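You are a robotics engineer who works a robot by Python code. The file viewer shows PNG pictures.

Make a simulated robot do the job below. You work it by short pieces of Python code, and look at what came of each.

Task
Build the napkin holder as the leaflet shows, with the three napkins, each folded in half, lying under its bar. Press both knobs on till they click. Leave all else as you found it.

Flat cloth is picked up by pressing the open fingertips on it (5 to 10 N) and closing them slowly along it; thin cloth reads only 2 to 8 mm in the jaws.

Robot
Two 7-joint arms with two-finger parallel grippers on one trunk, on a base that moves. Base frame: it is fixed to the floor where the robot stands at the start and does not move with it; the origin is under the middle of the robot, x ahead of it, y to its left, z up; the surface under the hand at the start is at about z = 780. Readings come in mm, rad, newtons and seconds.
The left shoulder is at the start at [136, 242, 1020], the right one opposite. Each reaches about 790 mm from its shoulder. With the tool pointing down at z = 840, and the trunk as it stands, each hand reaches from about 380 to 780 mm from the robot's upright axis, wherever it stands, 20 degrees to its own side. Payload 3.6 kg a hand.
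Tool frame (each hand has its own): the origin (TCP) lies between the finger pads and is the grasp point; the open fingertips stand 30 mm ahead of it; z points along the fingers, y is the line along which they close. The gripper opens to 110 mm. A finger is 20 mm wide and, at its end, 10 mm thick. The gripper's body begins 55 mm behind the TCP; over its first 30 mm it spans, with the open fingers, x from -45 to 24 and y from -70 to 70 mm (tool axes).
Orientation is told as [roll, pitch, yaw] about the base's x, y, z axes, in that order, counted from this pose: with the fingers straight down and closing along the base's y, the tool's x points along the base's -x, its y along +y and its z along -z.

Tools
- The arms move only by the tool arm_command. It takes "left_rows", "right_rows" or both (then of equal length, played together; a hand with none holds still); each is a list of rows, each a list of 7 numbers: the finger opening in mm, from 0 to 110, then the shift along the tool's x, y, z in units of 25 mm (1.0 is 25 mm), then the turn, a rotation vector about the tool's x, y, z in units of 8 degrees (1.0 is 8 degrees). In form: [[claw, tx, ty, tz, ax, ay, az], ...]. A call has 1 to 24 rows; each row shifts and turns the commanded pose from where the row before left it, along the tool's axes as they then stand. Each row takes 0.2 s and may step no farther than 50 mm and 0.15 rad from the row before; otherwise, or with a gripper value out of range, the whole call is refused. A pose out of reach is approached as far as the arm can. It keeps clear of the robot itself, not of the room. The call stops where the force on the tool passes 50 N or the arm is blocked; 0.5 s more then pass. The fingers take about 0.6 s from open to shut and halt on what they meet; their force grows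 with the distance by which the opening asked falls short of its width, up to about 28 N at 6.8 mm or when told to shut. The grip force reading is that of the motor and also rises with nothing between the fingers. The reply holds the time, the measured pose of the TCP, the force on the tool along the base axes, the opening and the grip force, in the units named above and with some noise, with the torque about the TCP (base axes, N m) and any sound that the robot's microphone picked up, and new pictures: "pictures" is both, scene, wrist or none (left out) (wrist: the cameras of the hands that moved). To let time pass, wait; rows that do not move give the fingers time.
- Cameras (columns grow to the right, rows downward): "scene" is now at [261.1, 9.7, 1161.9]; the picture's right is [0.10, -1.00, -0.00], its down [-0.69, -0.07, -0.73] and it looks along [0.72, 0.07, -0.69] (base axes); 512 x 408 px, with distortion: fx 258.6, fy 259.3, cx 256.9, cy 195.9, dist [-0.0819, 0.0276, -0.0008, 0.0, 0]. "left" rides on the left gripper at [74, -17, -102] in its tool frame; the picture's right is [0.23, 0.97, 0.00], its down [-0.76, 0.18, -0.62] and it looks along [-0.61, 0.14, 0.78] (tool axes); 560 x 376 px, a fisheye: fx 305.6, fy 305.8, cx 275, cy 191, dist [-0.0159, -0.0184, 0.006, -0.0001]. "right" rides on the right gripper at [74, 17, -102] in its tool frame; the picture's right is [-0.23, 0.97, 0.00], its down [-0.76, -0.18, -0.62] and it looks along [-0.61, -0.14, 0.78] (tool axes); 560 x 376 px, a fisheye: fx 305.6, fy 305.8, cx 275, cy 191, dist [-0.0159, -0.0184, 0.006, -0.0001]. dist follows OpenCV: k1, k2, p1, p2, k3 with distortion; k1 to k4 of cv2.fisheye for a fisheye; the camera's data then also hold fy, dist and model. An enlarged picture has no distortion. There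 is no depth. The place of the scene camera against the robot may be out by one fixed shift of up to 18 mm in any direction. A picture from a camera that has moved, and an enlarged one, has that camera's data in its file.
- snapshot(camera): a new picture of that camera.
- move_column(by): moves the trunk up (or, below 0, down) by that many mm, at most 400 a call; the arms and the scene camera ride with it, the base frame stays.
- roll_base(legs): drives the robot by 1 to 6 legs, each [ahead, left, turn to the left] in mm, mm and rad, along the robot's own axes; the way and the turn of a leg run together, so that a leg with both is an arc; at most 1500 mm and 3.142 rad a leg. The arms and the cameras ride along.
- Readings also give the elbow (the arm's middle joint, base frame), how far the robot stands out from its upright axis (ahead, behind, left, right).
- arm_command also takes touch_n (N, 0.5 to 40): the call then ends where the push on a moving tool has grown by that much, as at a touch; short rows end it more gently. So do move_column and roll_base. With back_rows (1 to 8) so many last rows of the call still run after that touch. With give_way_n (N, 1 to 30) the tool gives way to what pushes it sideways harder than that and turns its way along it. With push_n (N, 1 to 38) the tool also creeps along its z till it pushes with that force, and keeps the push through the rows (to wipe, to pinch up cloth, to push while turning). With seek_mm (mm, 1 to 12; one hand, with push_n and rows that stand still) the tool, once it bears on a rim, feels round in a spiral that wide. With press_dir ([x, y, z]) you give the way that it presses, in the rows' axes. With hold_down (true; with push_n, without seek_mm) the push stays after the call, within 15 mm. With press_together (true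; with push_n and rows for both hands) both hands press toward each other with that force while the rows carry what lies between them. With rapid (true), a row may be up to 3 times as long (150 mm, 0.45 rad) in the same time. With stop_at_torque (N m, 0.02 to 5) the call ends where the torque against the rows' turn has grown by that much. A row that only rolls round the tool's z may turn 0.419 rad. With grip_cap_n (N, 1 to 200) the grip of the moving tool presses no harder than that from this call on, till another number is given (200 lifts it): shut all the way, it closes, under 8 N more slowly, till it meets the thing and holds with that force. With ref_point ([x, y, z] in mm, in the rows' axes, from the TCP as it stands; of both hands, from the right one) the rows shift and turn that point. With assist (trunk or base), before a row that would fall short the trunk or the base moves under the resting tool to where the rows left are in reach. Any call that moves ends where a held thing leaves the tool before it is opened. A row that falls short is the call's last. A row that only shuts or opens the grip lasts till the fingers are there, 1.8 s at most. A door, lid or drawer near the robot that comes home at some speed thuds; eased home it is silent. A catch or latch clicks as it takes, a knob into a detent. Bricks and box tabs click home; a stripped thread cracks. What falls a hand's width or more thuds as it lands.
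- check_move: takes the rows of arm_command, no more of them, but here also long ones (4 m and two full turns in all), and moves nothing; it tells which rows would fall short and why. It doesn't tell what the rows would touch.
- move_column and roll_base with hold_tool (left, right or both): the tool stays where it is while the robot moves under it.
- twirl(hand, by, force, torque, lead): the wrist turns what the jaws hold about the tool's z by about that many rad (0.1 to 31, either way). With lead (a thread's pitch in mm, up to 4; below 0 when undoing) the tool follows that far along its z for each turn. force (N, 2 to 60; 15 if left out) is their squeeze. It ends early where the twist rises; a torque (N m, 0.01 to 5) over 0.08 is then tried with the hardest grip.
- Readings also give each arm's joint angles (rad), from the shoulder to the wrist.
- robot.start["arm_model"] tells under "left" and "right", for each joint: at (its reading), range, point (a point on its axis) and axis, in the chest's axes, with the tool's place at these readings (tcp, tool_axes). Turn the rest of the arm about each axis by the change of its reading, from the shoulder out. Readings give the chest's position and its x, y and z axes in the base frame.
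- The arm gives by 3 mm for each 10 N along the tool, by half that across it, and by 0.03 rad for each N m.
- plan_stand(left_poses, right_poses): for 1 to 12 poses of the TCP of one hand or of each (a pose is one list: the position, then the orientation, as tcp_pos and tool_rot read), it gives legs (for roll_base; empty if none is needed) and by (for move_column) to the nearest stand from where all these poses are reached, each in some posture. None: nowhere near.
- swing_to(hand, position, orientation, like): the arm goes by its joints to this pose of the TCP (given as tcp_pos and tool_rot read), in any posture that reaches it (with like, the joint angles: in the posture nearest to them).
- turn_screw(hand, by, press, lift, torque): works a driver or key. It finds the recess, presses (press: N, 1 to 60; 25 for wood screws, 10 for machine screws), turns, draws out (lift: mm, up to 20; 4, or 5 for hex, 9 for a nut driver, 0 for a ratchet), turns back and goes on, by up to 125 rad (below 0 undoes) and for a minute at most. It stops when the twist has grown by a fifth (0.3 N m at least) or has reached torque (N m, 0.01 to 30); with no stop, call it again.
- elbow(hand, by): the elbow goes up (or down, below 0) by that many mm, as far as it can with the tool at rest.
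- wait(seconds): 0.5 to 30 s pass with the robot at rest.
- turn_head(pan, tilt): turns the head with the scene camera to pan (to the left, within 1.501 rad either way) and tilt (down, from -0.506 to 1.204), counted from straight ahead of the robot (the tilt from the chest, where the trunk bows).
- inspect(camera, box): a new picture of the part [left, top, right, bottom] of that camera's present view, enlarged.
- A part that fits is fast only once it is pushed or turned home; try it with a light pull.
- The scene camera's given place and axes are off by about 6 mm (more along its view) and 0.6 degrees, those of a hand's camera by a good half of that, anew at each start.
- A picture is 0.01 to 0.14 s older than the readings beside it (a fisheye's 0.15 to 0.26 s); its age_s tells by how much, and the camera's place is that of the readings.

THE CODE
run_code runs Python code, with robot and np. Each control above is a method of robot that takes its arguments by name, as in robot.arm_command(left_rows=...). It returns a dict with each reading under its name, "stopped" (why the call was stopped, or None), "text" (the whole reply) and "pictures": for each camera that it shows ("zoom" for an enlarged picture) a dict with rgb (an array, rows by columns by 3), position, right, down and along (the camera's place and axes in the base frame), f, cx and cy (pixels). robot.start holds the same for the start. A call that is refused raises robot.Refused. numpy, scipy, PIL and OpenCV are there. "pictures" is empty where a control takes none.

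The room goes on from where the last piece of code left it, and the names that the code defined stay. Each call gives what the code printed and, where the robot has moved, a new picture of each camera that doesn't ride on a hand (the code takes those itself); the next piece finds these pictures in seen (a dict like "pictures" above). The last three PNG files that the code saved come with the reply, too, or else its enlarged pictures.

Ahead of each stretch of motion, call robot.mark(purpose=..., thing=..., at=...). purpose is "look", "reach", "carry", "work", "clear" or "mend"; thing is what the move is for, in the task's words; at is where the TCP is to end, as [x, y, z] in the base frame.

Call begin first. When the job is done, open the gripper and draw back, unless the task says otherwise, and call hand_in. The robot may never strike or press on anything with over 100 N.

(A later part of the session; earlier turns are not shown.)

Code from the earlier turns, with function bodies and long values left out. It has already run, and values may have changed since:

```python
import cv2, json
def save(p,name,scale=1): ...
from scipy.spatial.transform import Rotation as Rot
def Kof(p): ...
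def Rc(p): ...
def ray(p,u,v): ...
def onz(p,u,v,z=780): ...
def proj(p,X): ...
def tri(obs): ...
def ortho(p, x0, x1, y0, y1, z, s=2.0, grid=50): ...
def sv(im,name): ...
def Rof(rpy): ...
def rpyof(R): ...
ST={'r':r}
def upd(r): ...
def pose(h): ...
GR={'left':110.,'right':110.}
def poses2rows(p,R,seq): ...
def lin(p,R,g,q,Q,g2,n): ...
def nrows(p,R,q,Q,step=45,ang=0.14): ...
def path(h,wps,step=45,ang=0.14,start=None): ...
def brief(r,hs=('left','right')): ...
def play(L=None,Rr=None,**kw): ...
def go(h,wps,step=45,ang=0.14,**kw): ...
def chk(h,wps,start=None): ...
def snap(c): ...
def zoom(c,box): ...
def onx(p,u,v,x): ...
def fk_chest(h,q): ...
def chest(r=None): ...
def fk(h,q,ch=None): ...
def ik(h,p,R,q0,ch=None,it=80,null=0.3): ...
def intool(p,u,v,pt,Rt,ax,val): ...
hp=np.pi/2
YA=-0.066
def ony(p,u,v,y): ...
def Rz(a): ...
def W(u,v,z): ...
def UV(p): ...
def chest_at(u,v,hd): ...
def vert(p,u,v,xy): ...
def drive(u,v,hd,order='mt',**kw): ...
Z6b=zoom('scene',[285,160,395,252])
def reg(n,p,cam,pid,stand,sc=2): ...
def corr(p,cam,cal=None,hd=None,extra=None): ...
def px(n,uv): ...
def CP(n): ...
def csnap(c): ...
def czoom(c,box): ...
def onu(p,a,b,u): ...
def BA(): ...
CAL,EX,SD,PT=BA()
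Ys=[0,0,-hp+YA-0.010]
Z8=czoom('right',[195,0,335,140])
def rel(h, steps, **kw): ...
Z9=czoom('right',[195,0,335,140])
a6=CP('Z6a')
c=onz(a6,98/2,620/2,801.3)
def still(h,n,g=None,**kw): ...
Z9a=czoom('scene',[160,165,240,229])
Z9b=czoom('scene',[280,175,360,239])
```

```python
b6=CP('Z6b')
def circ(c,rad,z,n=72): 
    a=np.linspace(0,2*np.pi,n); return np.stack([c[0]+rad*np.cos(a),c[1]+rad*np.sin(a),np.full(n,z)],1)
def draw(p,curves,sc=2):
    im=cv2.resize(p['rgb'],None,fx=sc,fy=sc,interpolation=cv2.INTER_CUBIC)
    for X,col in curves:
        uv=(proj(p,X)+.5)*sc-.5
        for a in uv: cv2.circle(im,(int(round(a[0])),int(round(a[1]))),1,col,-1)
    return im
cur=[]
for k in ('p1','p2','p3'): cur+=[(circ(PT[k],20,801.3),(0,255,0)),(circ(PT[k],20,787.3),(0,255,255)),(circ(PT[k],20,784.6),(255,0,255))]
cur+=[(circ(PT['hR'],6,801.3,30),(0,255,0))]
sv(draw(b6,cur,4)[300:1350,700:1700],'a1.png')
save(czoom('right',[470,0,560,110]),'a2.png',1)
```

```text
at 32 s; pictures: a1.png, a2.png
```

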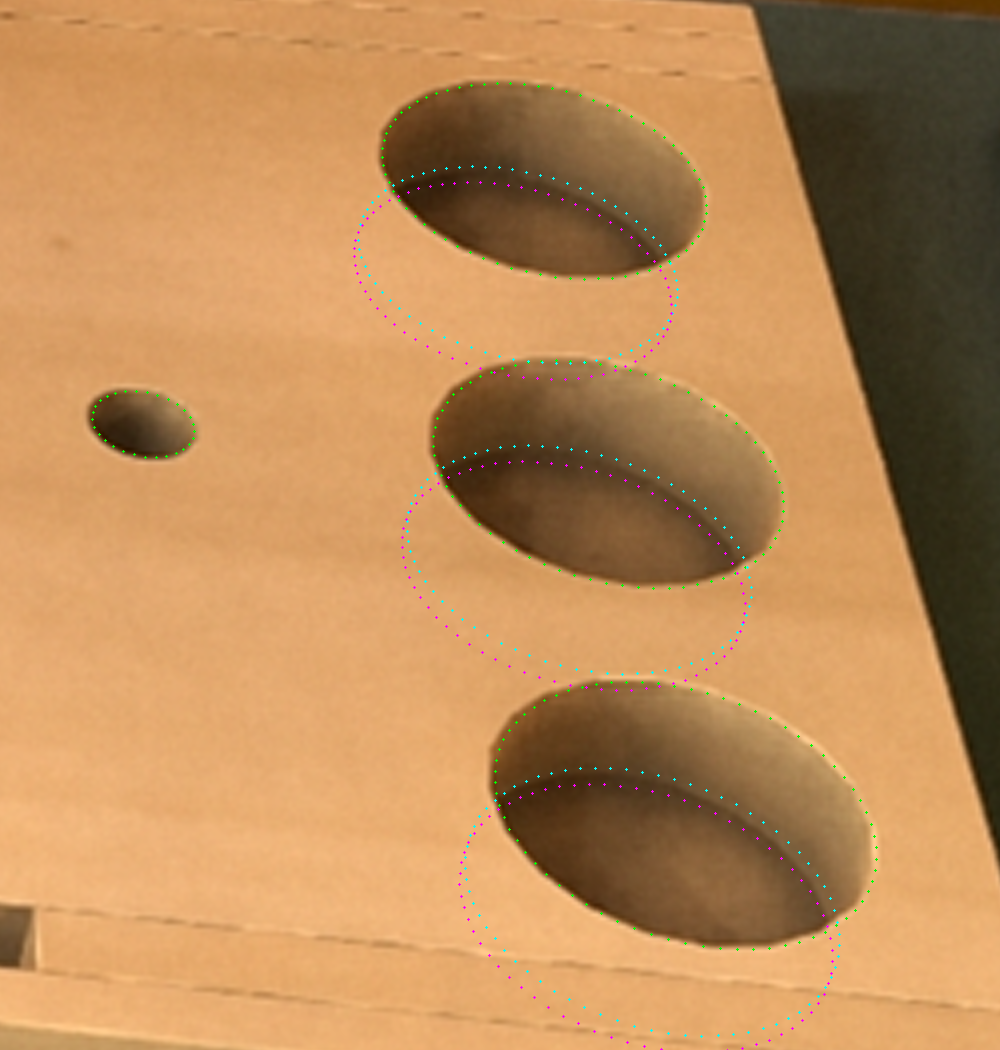

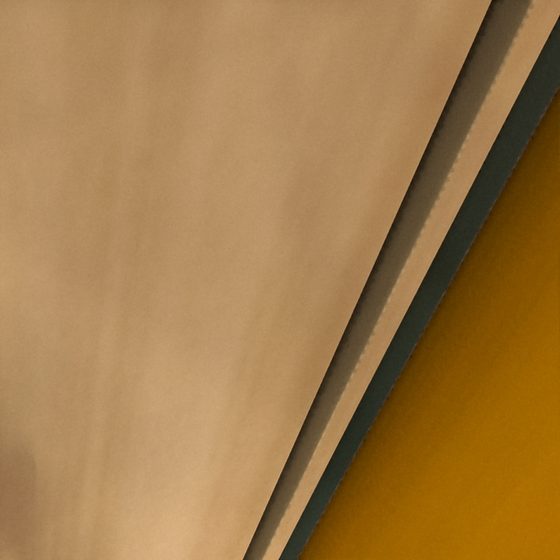

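```python
robot.mark(purpose='clear',thing='first side wall',at=W(543,505,890).tolist())
p,R=pose('right')
r=go('right',[(p+[0,0,1],R,30,2),(p+[0,0,42],R,32,2),(W(645,375,900),Ys,32)])
R10r=snap('right');R10=corr(R10r,'r');save(R10,'a1.png',2)
c=proj(R10,PT['fsRi'])[0];print(c)
Z10r=zoom('right',[c[0]-35,c[1]-50,c[0]+45,c[1]+30]);Z10=corr(Z10r,'r');save(Z10,'a2.png',2)
```

```text
t 34.7 stopped: None
  right [669.6 331.  891.7] [-0.012, 0.0, -1.649] F [ 0.   0.  -0.1] T [0.0, 0.01, 0.0] w 30.5 ff 0.0
  > right joints allow a turn about the tool's z of: [4.363, -1.92]
[366.61 100.32]
at 35 s; pictures: scene, a1.png, a2.png
```

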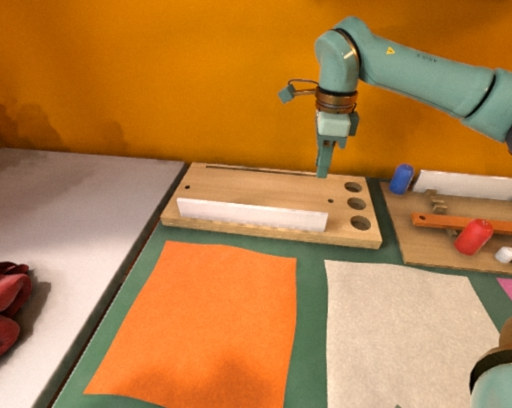

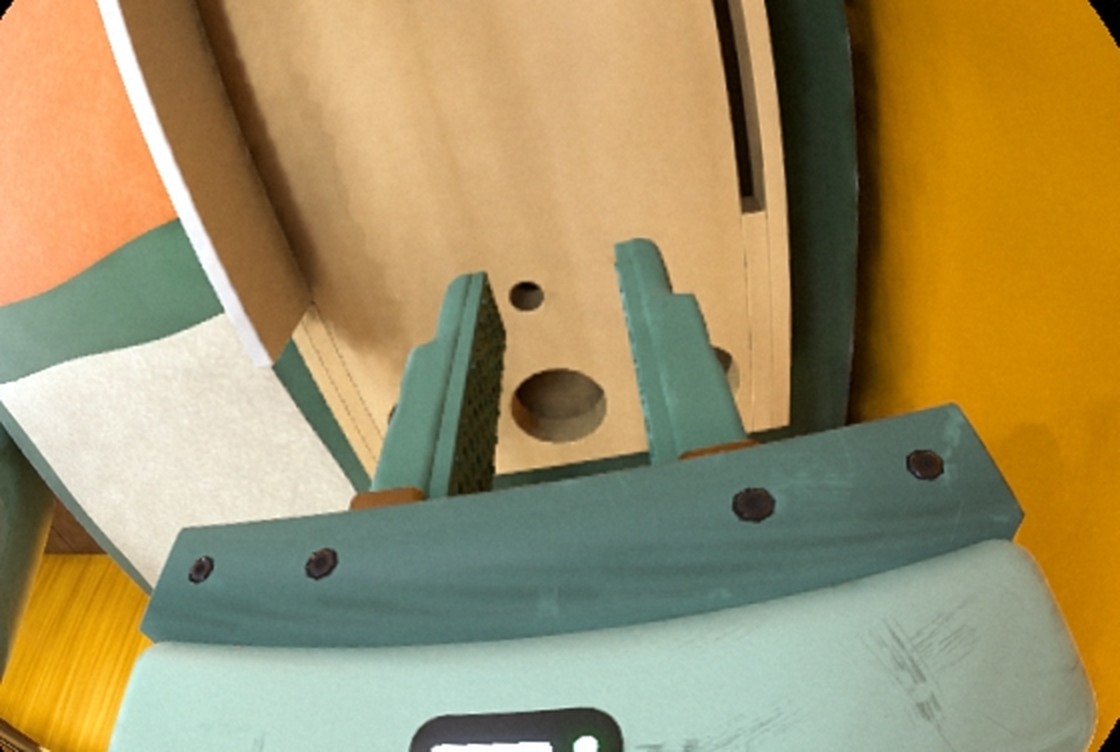

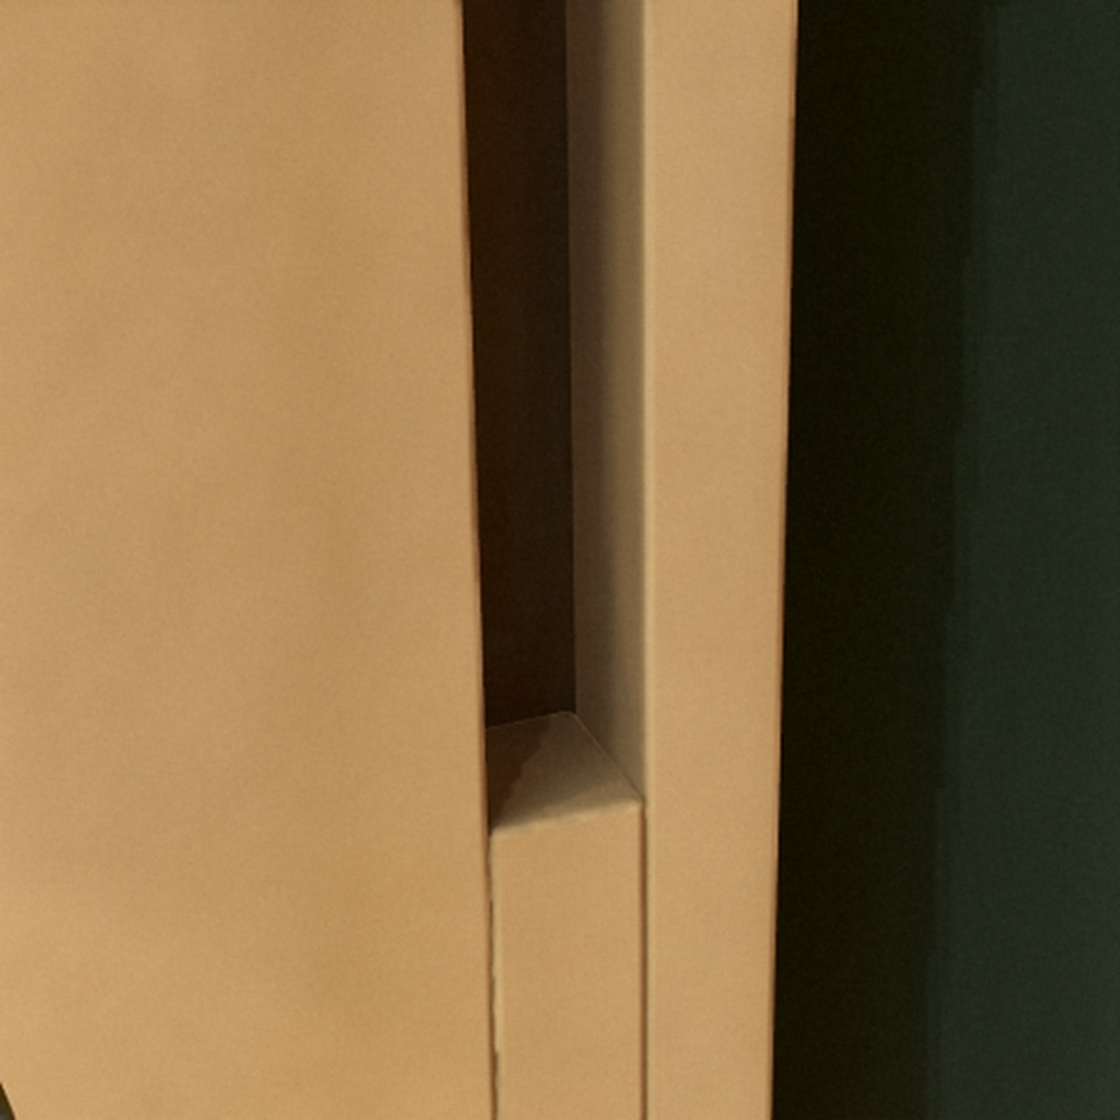

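```python
c=onz(Z10,644/2,801/2,801.3);print(UV(c),UV(vert(Z10,575/2,712/2,c)),UV(onz(Z10,489/2,832/2,801.3)))
print('hR',UV(onz(R10,526.5/2-.25,296/2-.25,801.3)),'p2',UV(onz(R10,559/2-.25,405/2-.25,801.3)))
Z10br=zoom('right',[235,120,325,230]);Z10b=corr(Z10br,'r')
Yp2=[0,0,-hp+YA-0.008]
w=[(W(680,200,897),Yp2,32),(W(706.3,6.7,885),Yp2,32)]
c=chk('right',w);print(c)
robot.mark(purpose='reach',thing='second side wall',at=W(706.3,6.7,845).tolist())
r=go('right',w);print(UV(pose('right')[0]))
R11=csnap('right');save(R11,'a1.png',2)
Z11=czoom('right',[200,0,350,250]);save(Z11,'a2.png',2);save(Z10b,'a3.png',2)
```

```text
[717.84 357.31 801.3 ] [717.78 357.28 786.43] [708.75 357.52 801.3 ]
hR [627.   341.99 801.3 ] p2 [626.57 288.46 801.3 ]
every row is in reach
t 37.3 stopped: None
  right [705.6 -39.4 886. ] [0.002, -0.004, -1.646] F [-0.1 -0.3  0.1] T [0.05, -0.01, -0.01] w 30.5 ff 0.0
  > right joints allow a turn about the tool's z of: [5.411, -0.873]
[706.66   7.22 886.  ]
at 37 s; pictures: scene, a1.png, a2.png, a3.png
```

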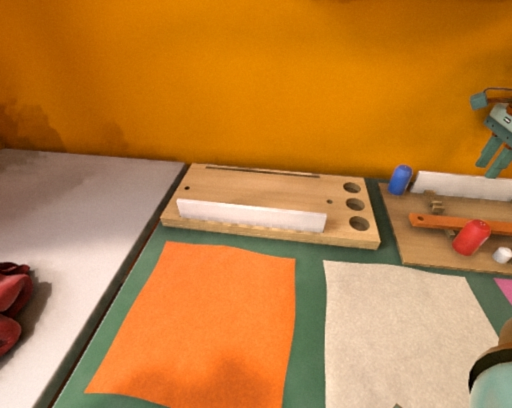

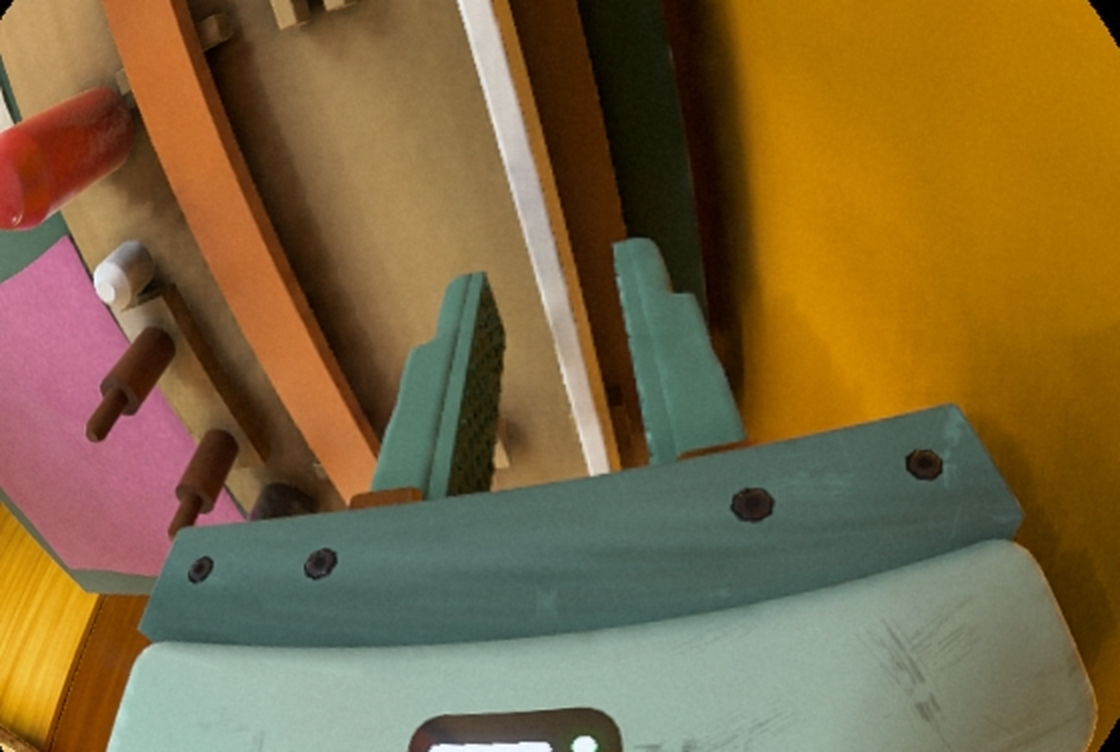

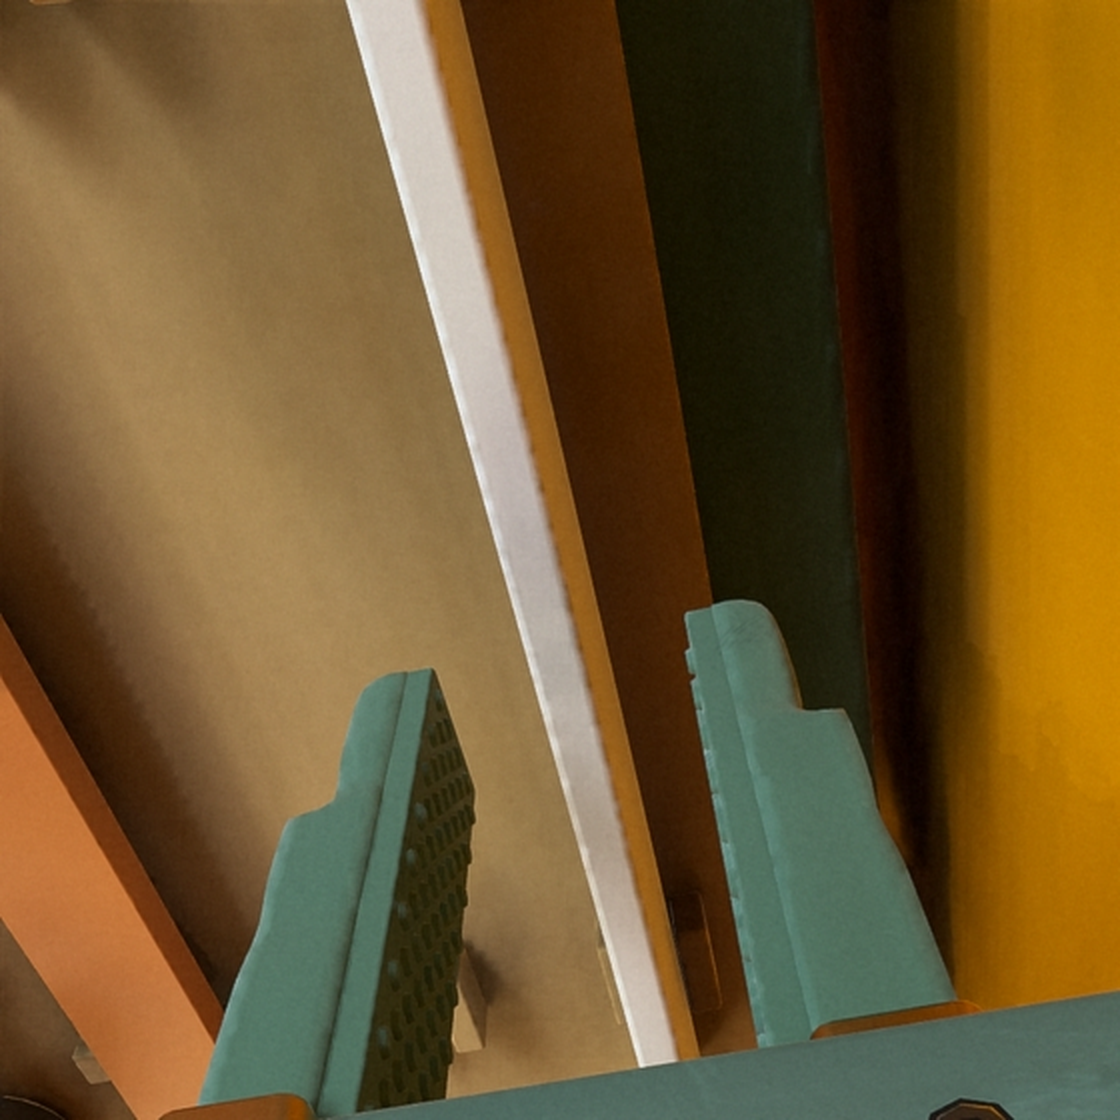

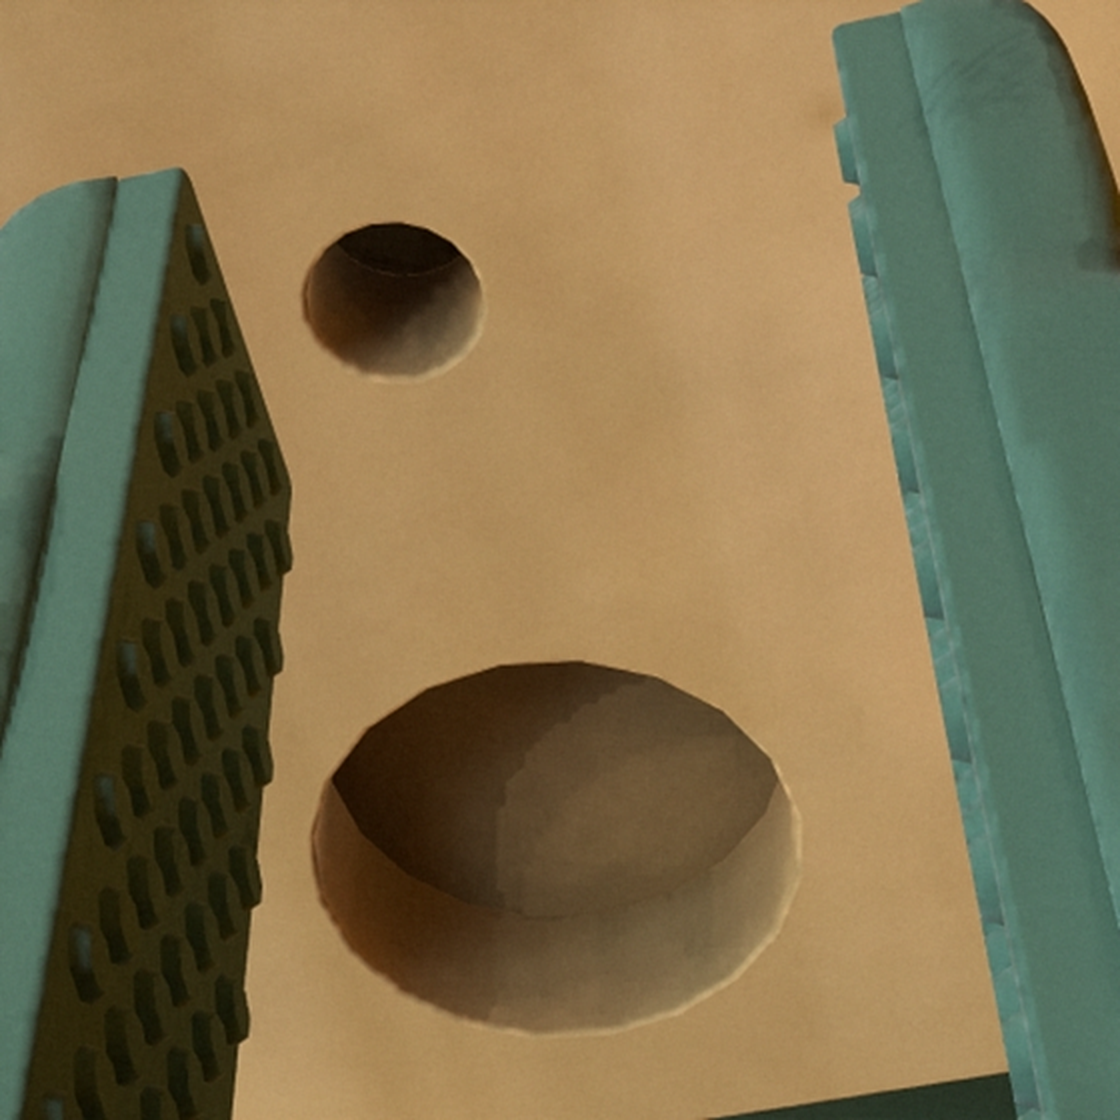

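```python
r=ST['r'];print(r['robot x, y, heading'],r['chest position'],r['chest axes'],r['head pan, tilt'])
Z11s=czoom('scene',[285,160,395,252]);save(Z11s,'a1.png',2)
print(Z11s['position'],corr(Z6b,'s')['position'],Z11s['along'].tolist(),corr(Z6b,'s')['along'].tolist())
for a,b in [(347,0),(642,1065),(424,0),(678,1062)]: print(UV(onz(Z11,a/2,b/2,840)))
for a,b in [(463,0),(698,1058)]: print('bot',UV(onz(Z11,a/2,b/2,783.7)))
print('k1',UV(onz(R11,109/2-.25,287/2-.25,808.4)),'post1',UV(onz(R11,94/2-.25,434/2-.25,858.5)))
```

```text
[15.9, 329.8, 0.692] [103.0, 402.3, 1030.4] [[0.7291, 0.6044, -0.321], [-0.6382, 0.7699, 0.0001], [0.2472, 0.2048, 0.9471]] [-0.62, 0.719]
[ 230.98  431.09 1168.05] [ 232.58  432.59 1163.95] [0.7549148426941135, 0.0546001515756145, -0.6535460226549019] [0.7550404252661256, 0.05482200417456353, -0.6533823567194271]
[702.11  83.17 840.  ]
[700.81 -77.55 840.  ]
[709.67  81.33 840.  ]
[707.37 -78.35 840.  ]
bot [709.84  79.75 783.7 ]
bot [ 706.54 -138.78  783.7 ]
k1 [527.01  34.42 808.4 ] post1 [527.14  -1.36 858.5 ]
at 37 s; pictures: a1.png
```

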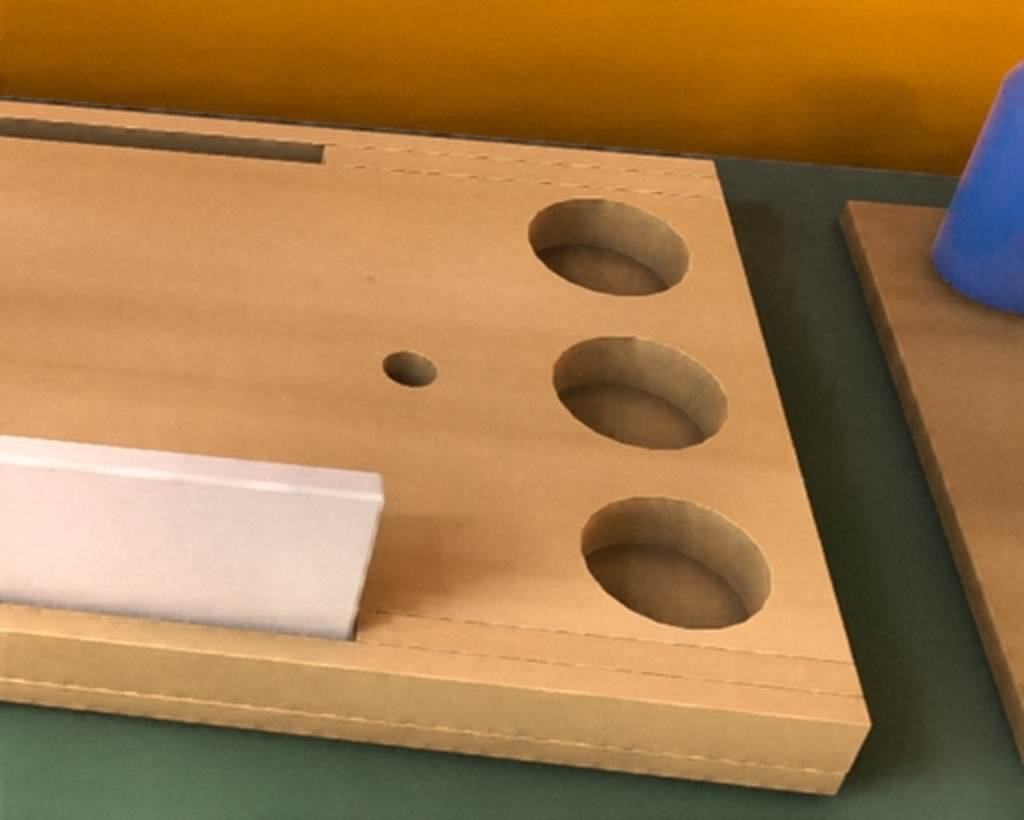

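```python
print('baseboard',[UV(onz(CP('R0'),a/2,b/2,0)) for a,b in [(505,221),(300,263)]],[UV(onz(CP('S4'),a/2,b/2,0)) for a,b in [(830,376),(1020,388)]])
print('side table',UV(onz(CP('Z6a'),300/2,109/2,797)))
Yp2=[0,0,-hp+YA-0.011]
r=go('right',[(W(705.1,5.5,845),Yp2,24,3),(None,None,0,1)])
r=still('right',2,0)
```

```text
baseboard [array([ 758.41, -334.12,    0.  ]), array([ 758.9 , -801.58,    0.  ])] [array([ 753.87, -730.88,    0.  ]), array([  752.39, -1219.92,     0.  ])]
side table [732.23 716.34 797.  ]
t 38.8 stopped: None
  right [703.6 -40.3 845.1] [0.0, 0.0, -1.645] F [-0.9  0.   0.3] T [-0.01, 0.01, -0.01] w 7.6 ff 28.1
  > right joints allow a turn about the tool's z of: [5.236, -1.047]
t 39.3 stopped: None
  right [703.7 -40.3 845.1] [0.0, 0.0, -1.645] F [-0.8 -0.2 -0.1] T [0.01, 0.04, -0.03] w 7.6 ff 27.7
  > left_mean force: [-0.41, 0.37, -0.09]
  > right_mean force: [-0.81, -0.12, 0.17]
  > right joints allow a turn about the tool's z of: [5.236, -1.047]
  uv [704.83   6.2  845.1 ]
at 39 s; pictures: scene
```

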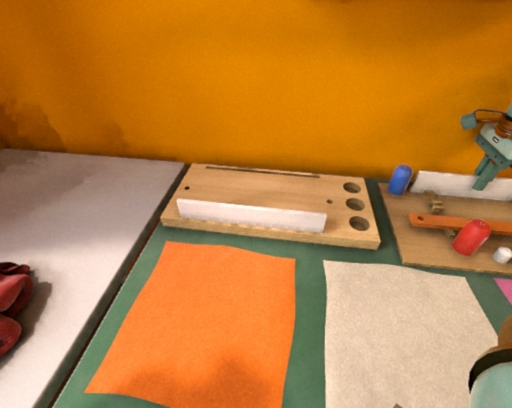

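```python
Ys=[0,0,-hp+YA-0.012]
w=[(W(704.8,6.2,868),Yp2,0,2),(W(672,10,880),Yp2,0,1),(W(655,50,882),Ys,0,1),(W(660,350,882),Ys),(W(703,503,872),Ys)]
c=chk('right',w+[(W(715,503,845),Ys)]);print(c)
if 'short' not in c:
    robot.mark(purpose='carry',thing='second side wall',at=W(714.5,503,846).tolist())
    r=go('right',w)
    p,R,pts,axs=fk('right',r['right_joint angles']);print([UV(x) for x in pts[3:]],UV(axs[4]),UV(axs[5]))
    print(UV(pose('right')[0]))
    S12=csnap('scene');R12=csnap('right');save(R12,'a1.png',2)
    Z12=czoom('scene',[170,20,370,200]);save(Z12,'a2.png',2)
```

```text
every row is in reach
t 42.9 stopped: None
  right [734.9 456.3 872.6] [0.004, 0.003, -1.649] F [ 0.   0.  -0.7] T [0.0, 0.0, 0.0] w 7.6 ff 28.3
  > right joints allow a turn about the tool's z of: [4.363, -1.92]
[array([ 569.34,  246.47, 1039.55]), array([ 630.31,  321.08, 1047.81]), array([ 702.39,  502.44, 1063.51]), array([ 702.63,  502.69, 1008.58])] [0.37 0.93 0.08] [-0.43  0.75 -0.5 ]
[703.21 503.77 872.6 ]
at 43 s; pictures: scene, a1.png, a2.png
```

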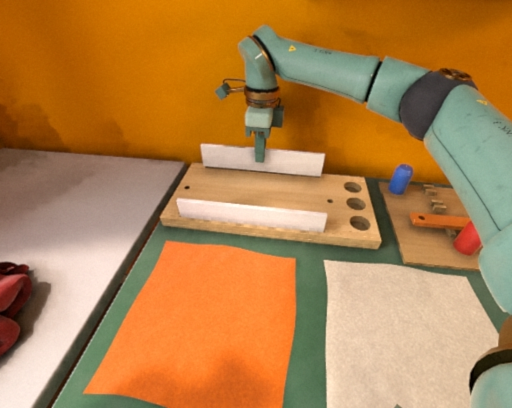

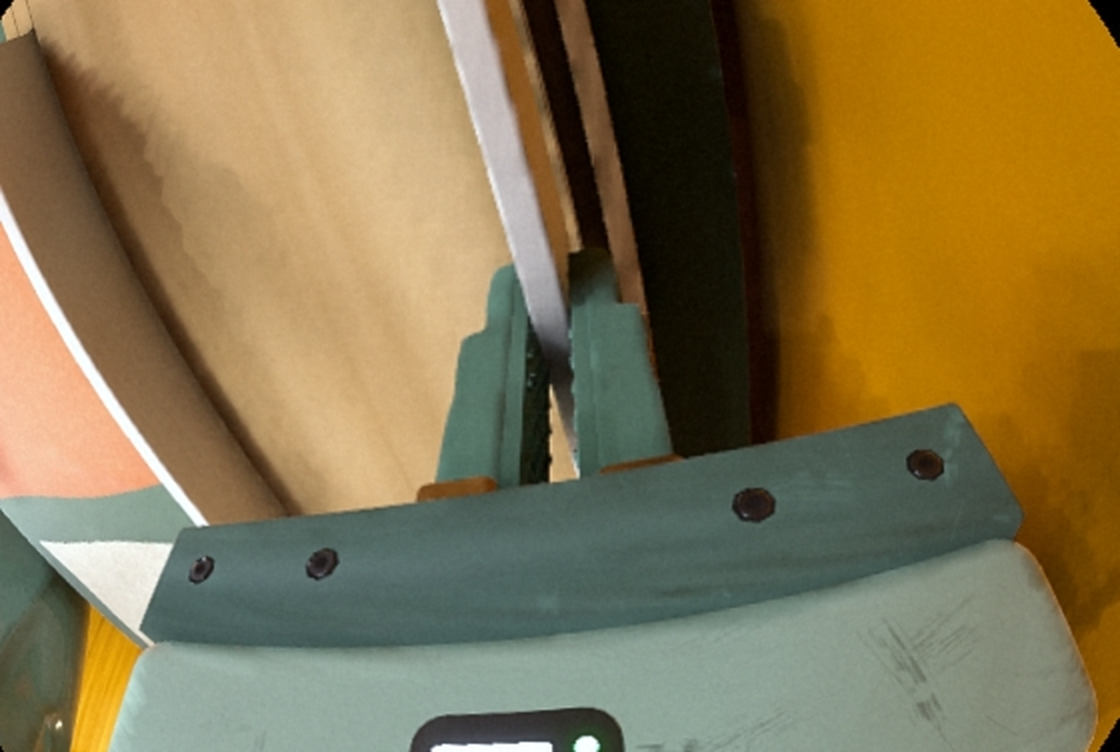

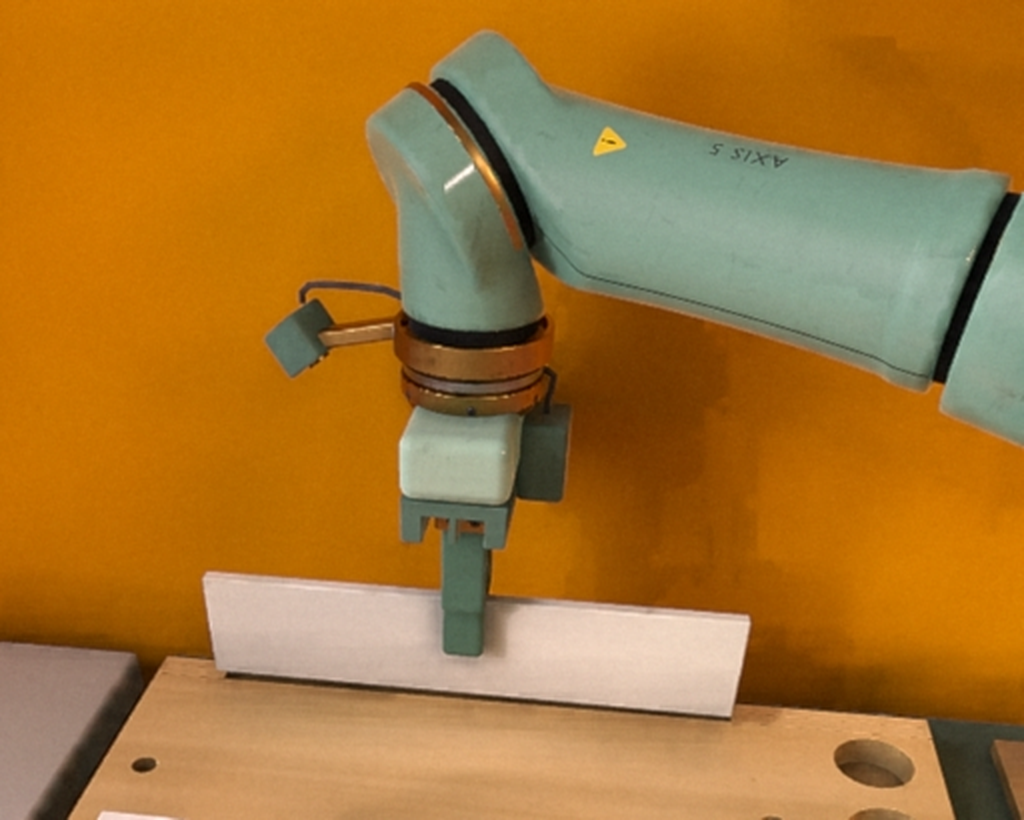

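```python
Z12=czoom('right',[195,0,335,140]);save(Z12,'a1.png',2)
Z12a=czoom('scene',[175,130,255,194]);save(Z12a,'a2.png',2)
Z12b=czoom('scene',[285,140,365,204]);save(Z12b,'a3.png',2)
```

```text
at 43 s; pictures: a1.png, a2.png, a3.png
```

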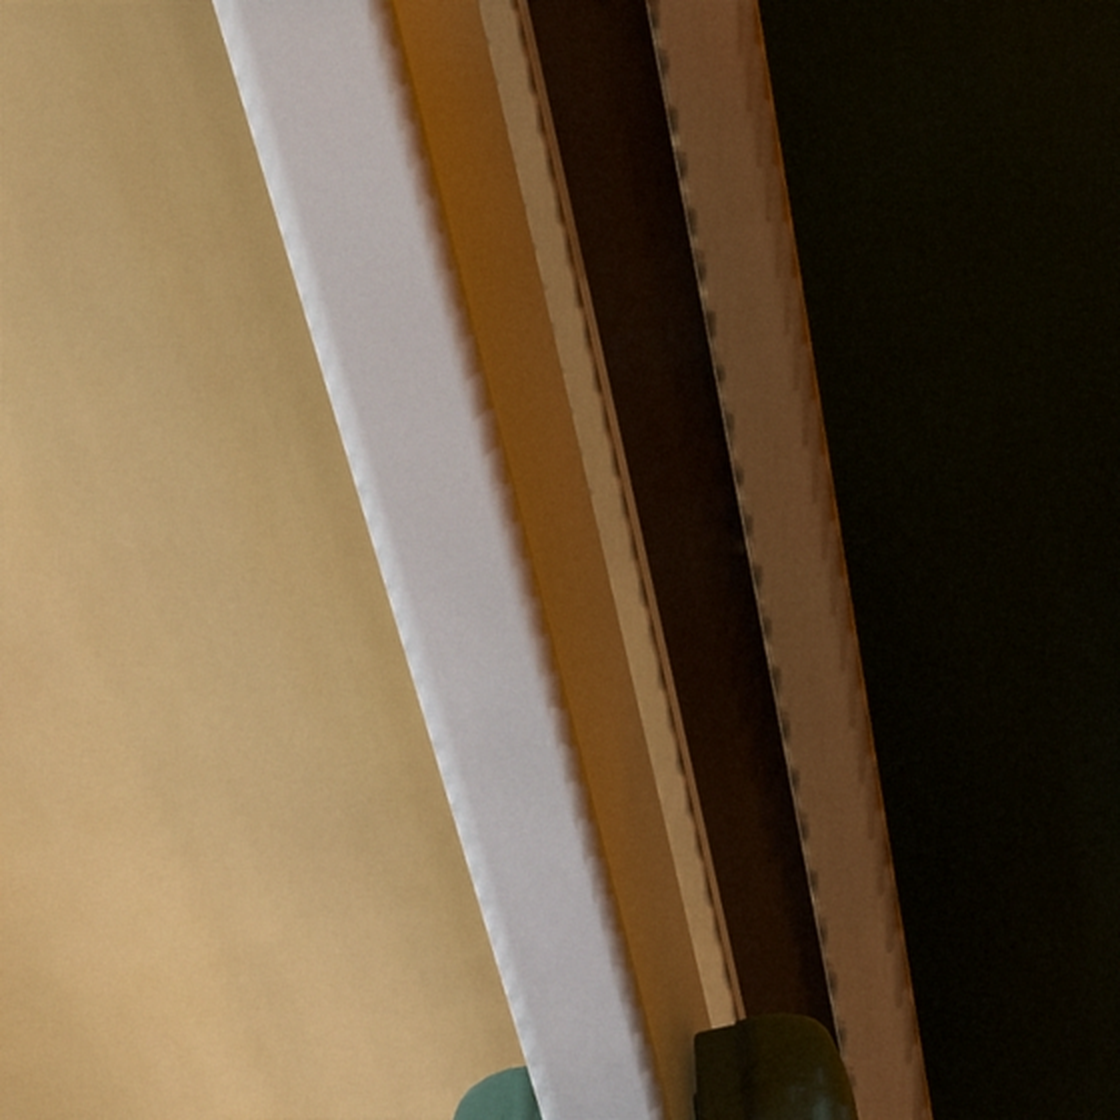

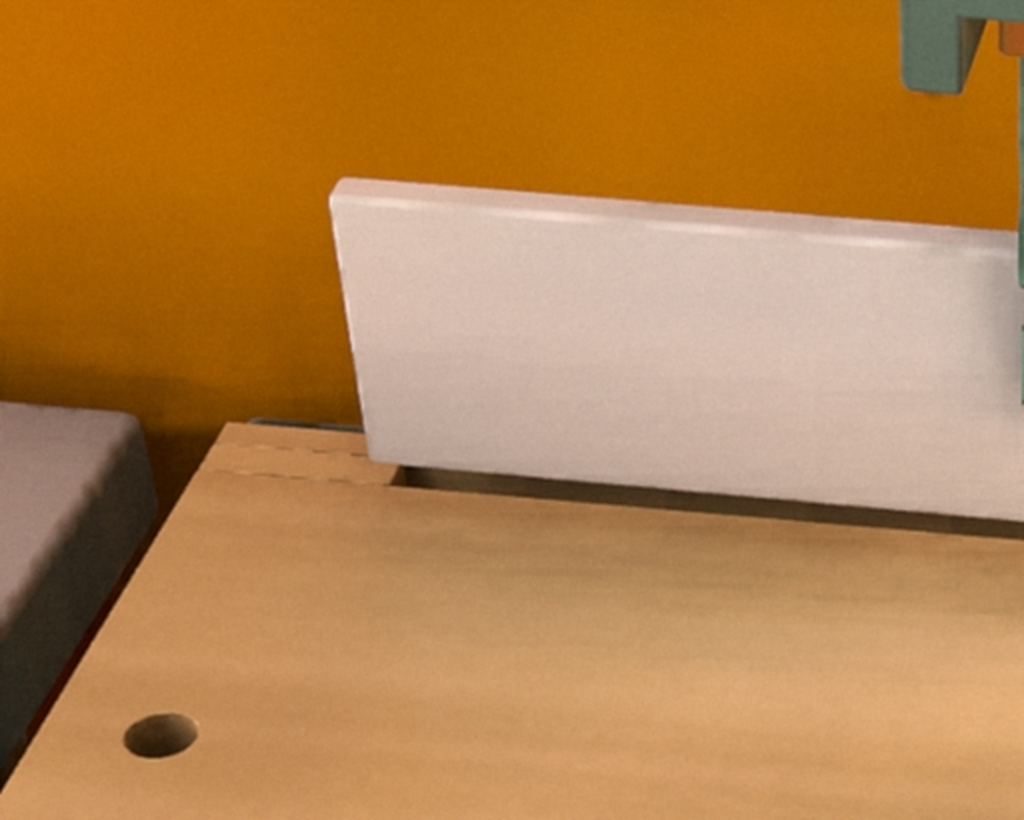

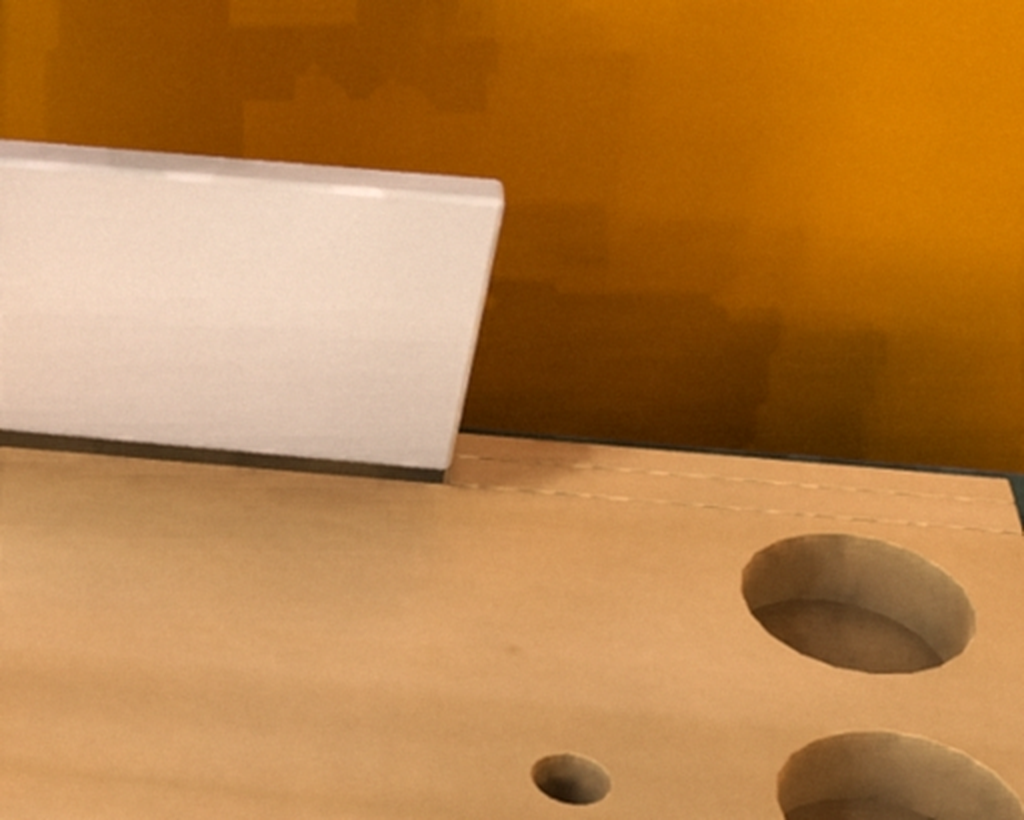

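```python
zb=872.6-60.6
print('bottom edge',UV(onz(Z12,478/2,0,zb)),UV(onz(Z12,711/2,1025/2,zb)))
print('top near edge',UV(onz(Z12,213/2,0,zb+56.3)),UV(onz(Z12,541/2,1118/2,zb+56.3)))
print('slot far edge',UV(onz(Z12,646/2,0,801.3)),UV(onz(Z12,835/2,1038/2,801.3)))
print('slot near edge',UV(onz(Z12,517/2,0,801.3)),UV(onz(Z12,737/2,1018/2,801.3)))
print('slot ends',UV(onz(Z12a,389/2,486/2,801.3)),UV(onz(Z12b,447/2,483/2,801.3)))
for u0 in (694,696,698):
    print(u0,onu(Z12a,369/2,461/2,u0+1.4),onu(Z12a,328/2,201/2,u0+1.4),onu(Z12b,447/2,471/2,u0-1.4),onu(Z12b,504/2,204/2,u0-1.4))
```

```text
bottom edge [708.77 577.73 812.  ] [707.88 499.63 812.  ]
top near edge [700.84 580.64 868.3 ] [700.05 522.85 868.3 ]
slot far edge [719.98 574.8  801.3 ] [718.8  490.19 801.3 ]
slot near edge [710.85 577.03 801.3 ] [709.79 494.64 801.3 ]
slot ends [708.61 646.12 801.3 ] [706.7  364.64 801.3 ]
694 [695.4  644.05 816.23] [695.4  643.76 871.83] [692.6  367.34 814.17] [692.6  366.73 870.72]
696 [697.4  644.86 814.82] [697.4  644.57 870.64] [694.6  367.02 812.73] [694.6  366.41 869.51]
698 [699.4  645.66 813.4 ] [699.4  645.37 869.45] [696.6 366.7 811.3] [696.6  366.08 868.31]
at 43 s; pictures: none, as the robot has not moved
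```

```python
p,R=pose('right')
R2=Rot.from_rotvec(W(-0.005,0,-0.001)).as_matrix()@R
w=[(p+W(10.5,-0.45,-3),R2,None,3),(p+W(10.5,-0.45,-12),R2,None,3),(p+W(10.5,-0.45,-30),R2,None,4)]
r=go('right',w,touch_n=8);print(UV(pose('right')[0]))
Z13=czoom('right',[195,0,335,140]);save(Z13,'a1.png',2)
Z13a=czoom('scene',[170,120,370,240]);save(Z13a,'a2.png',2)
```

```text
t 45.2 stopped: None
  right [745.5 454.8 846.7] [0.003, -0.003, -1.648] F [-1.3  0.7  4.8] T [0.01, 0.05, 0.02] w 7.6 ff 27.9
  > right joints allow a turn about the tool's z of: [4.363, -1.92]
[713.88 502.98 846.7 ]
at 45 s; pictures: scene, a1.png, a2.png
```

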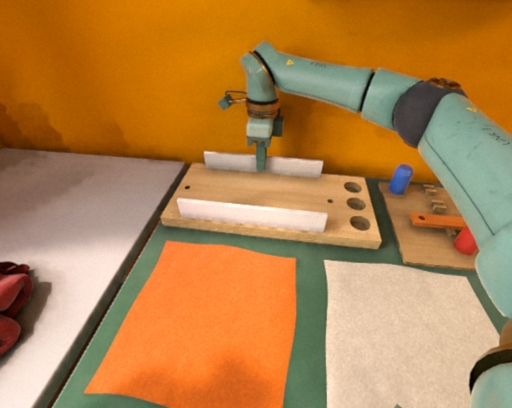

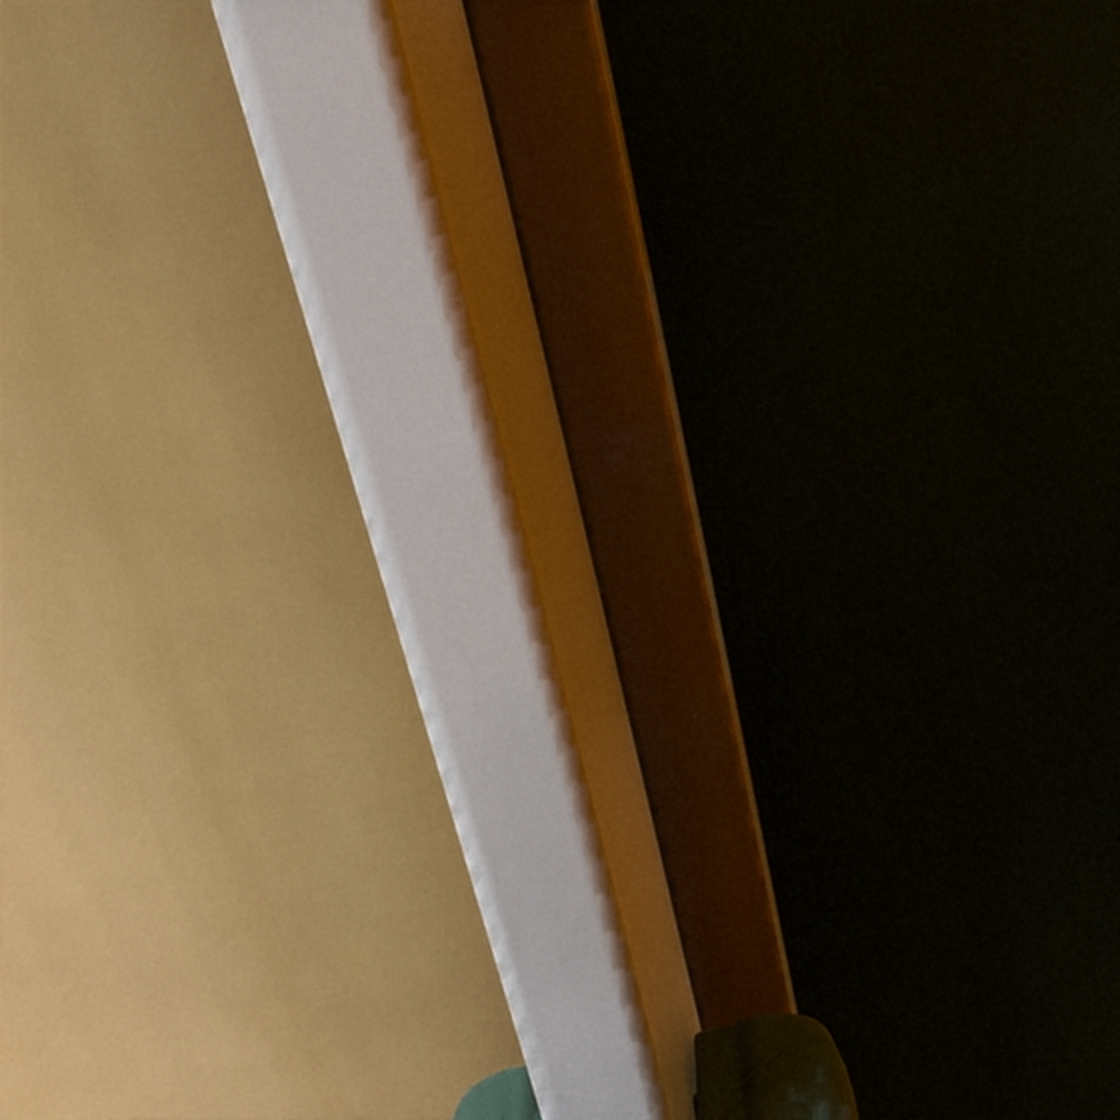

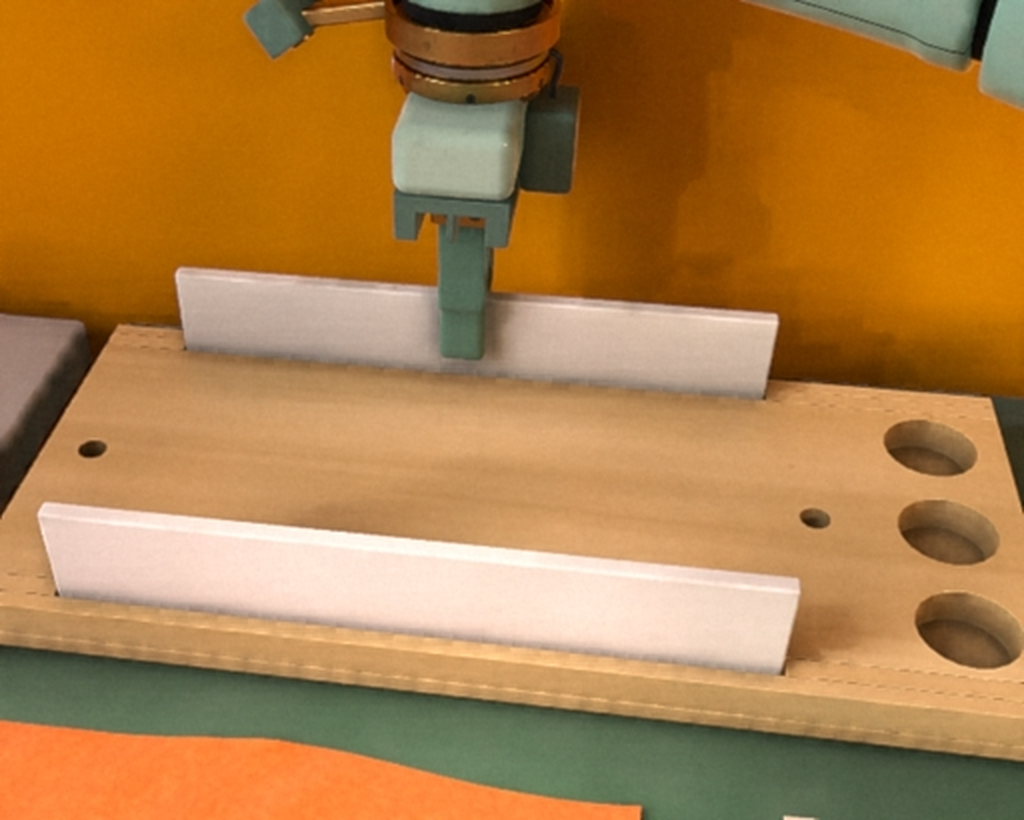

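```python
robot.mark(purpose='clear',thing='second side wall',at=W(714,503,890).tolist())
p,R=pose('right')
Y90=[0,0,-hp+YA]
s=path('right',[(p+[0,0,3],R,28,2),(p+[0,0,48],R,28,2)])
r=play(None,s)
robot.mark(purpose='reach',thing='red shaker',at=W(542.7,95.5,849).tolist())
w=[(W(660,420,900),Y90,40),(W(542.7,95.5,897),Y90,62)]
c=chk('right',w);print(c)
r=go('right',w);print(UV(pose('right')[0]))
R14=csnap('right');save(R14,'a1.png',2)
Z14=czoom('right',[190,60,350,220]);save(Z14,'a2.png',2)
```

```text
t 46.4 stopped: None
  right [746.5 454.7 891.1] [0.002, -0.003, -1.65] F [-0.1 -0.2 -0.2] T [0.02, 0.0, -0.01] w 28.6 ff 0.1
  > right joints allow a turn about the tool's z of: [4.363, -1.92]
every row is in reach
t 49.2 stopped: None
  right [545.9  59.2 896.5] [0.007, -0.001, -1.635] F [-0.1  0.1  0. ] T [-0.02, -0.01, -0.01] w 62.4 ff 0.1
  > right joints allow a turn about the tool's z of: [5.061, -1.396]
[540.81  95.07 896.5 ]
at 49 s; pictures: scene, a1.png, a2.png
```

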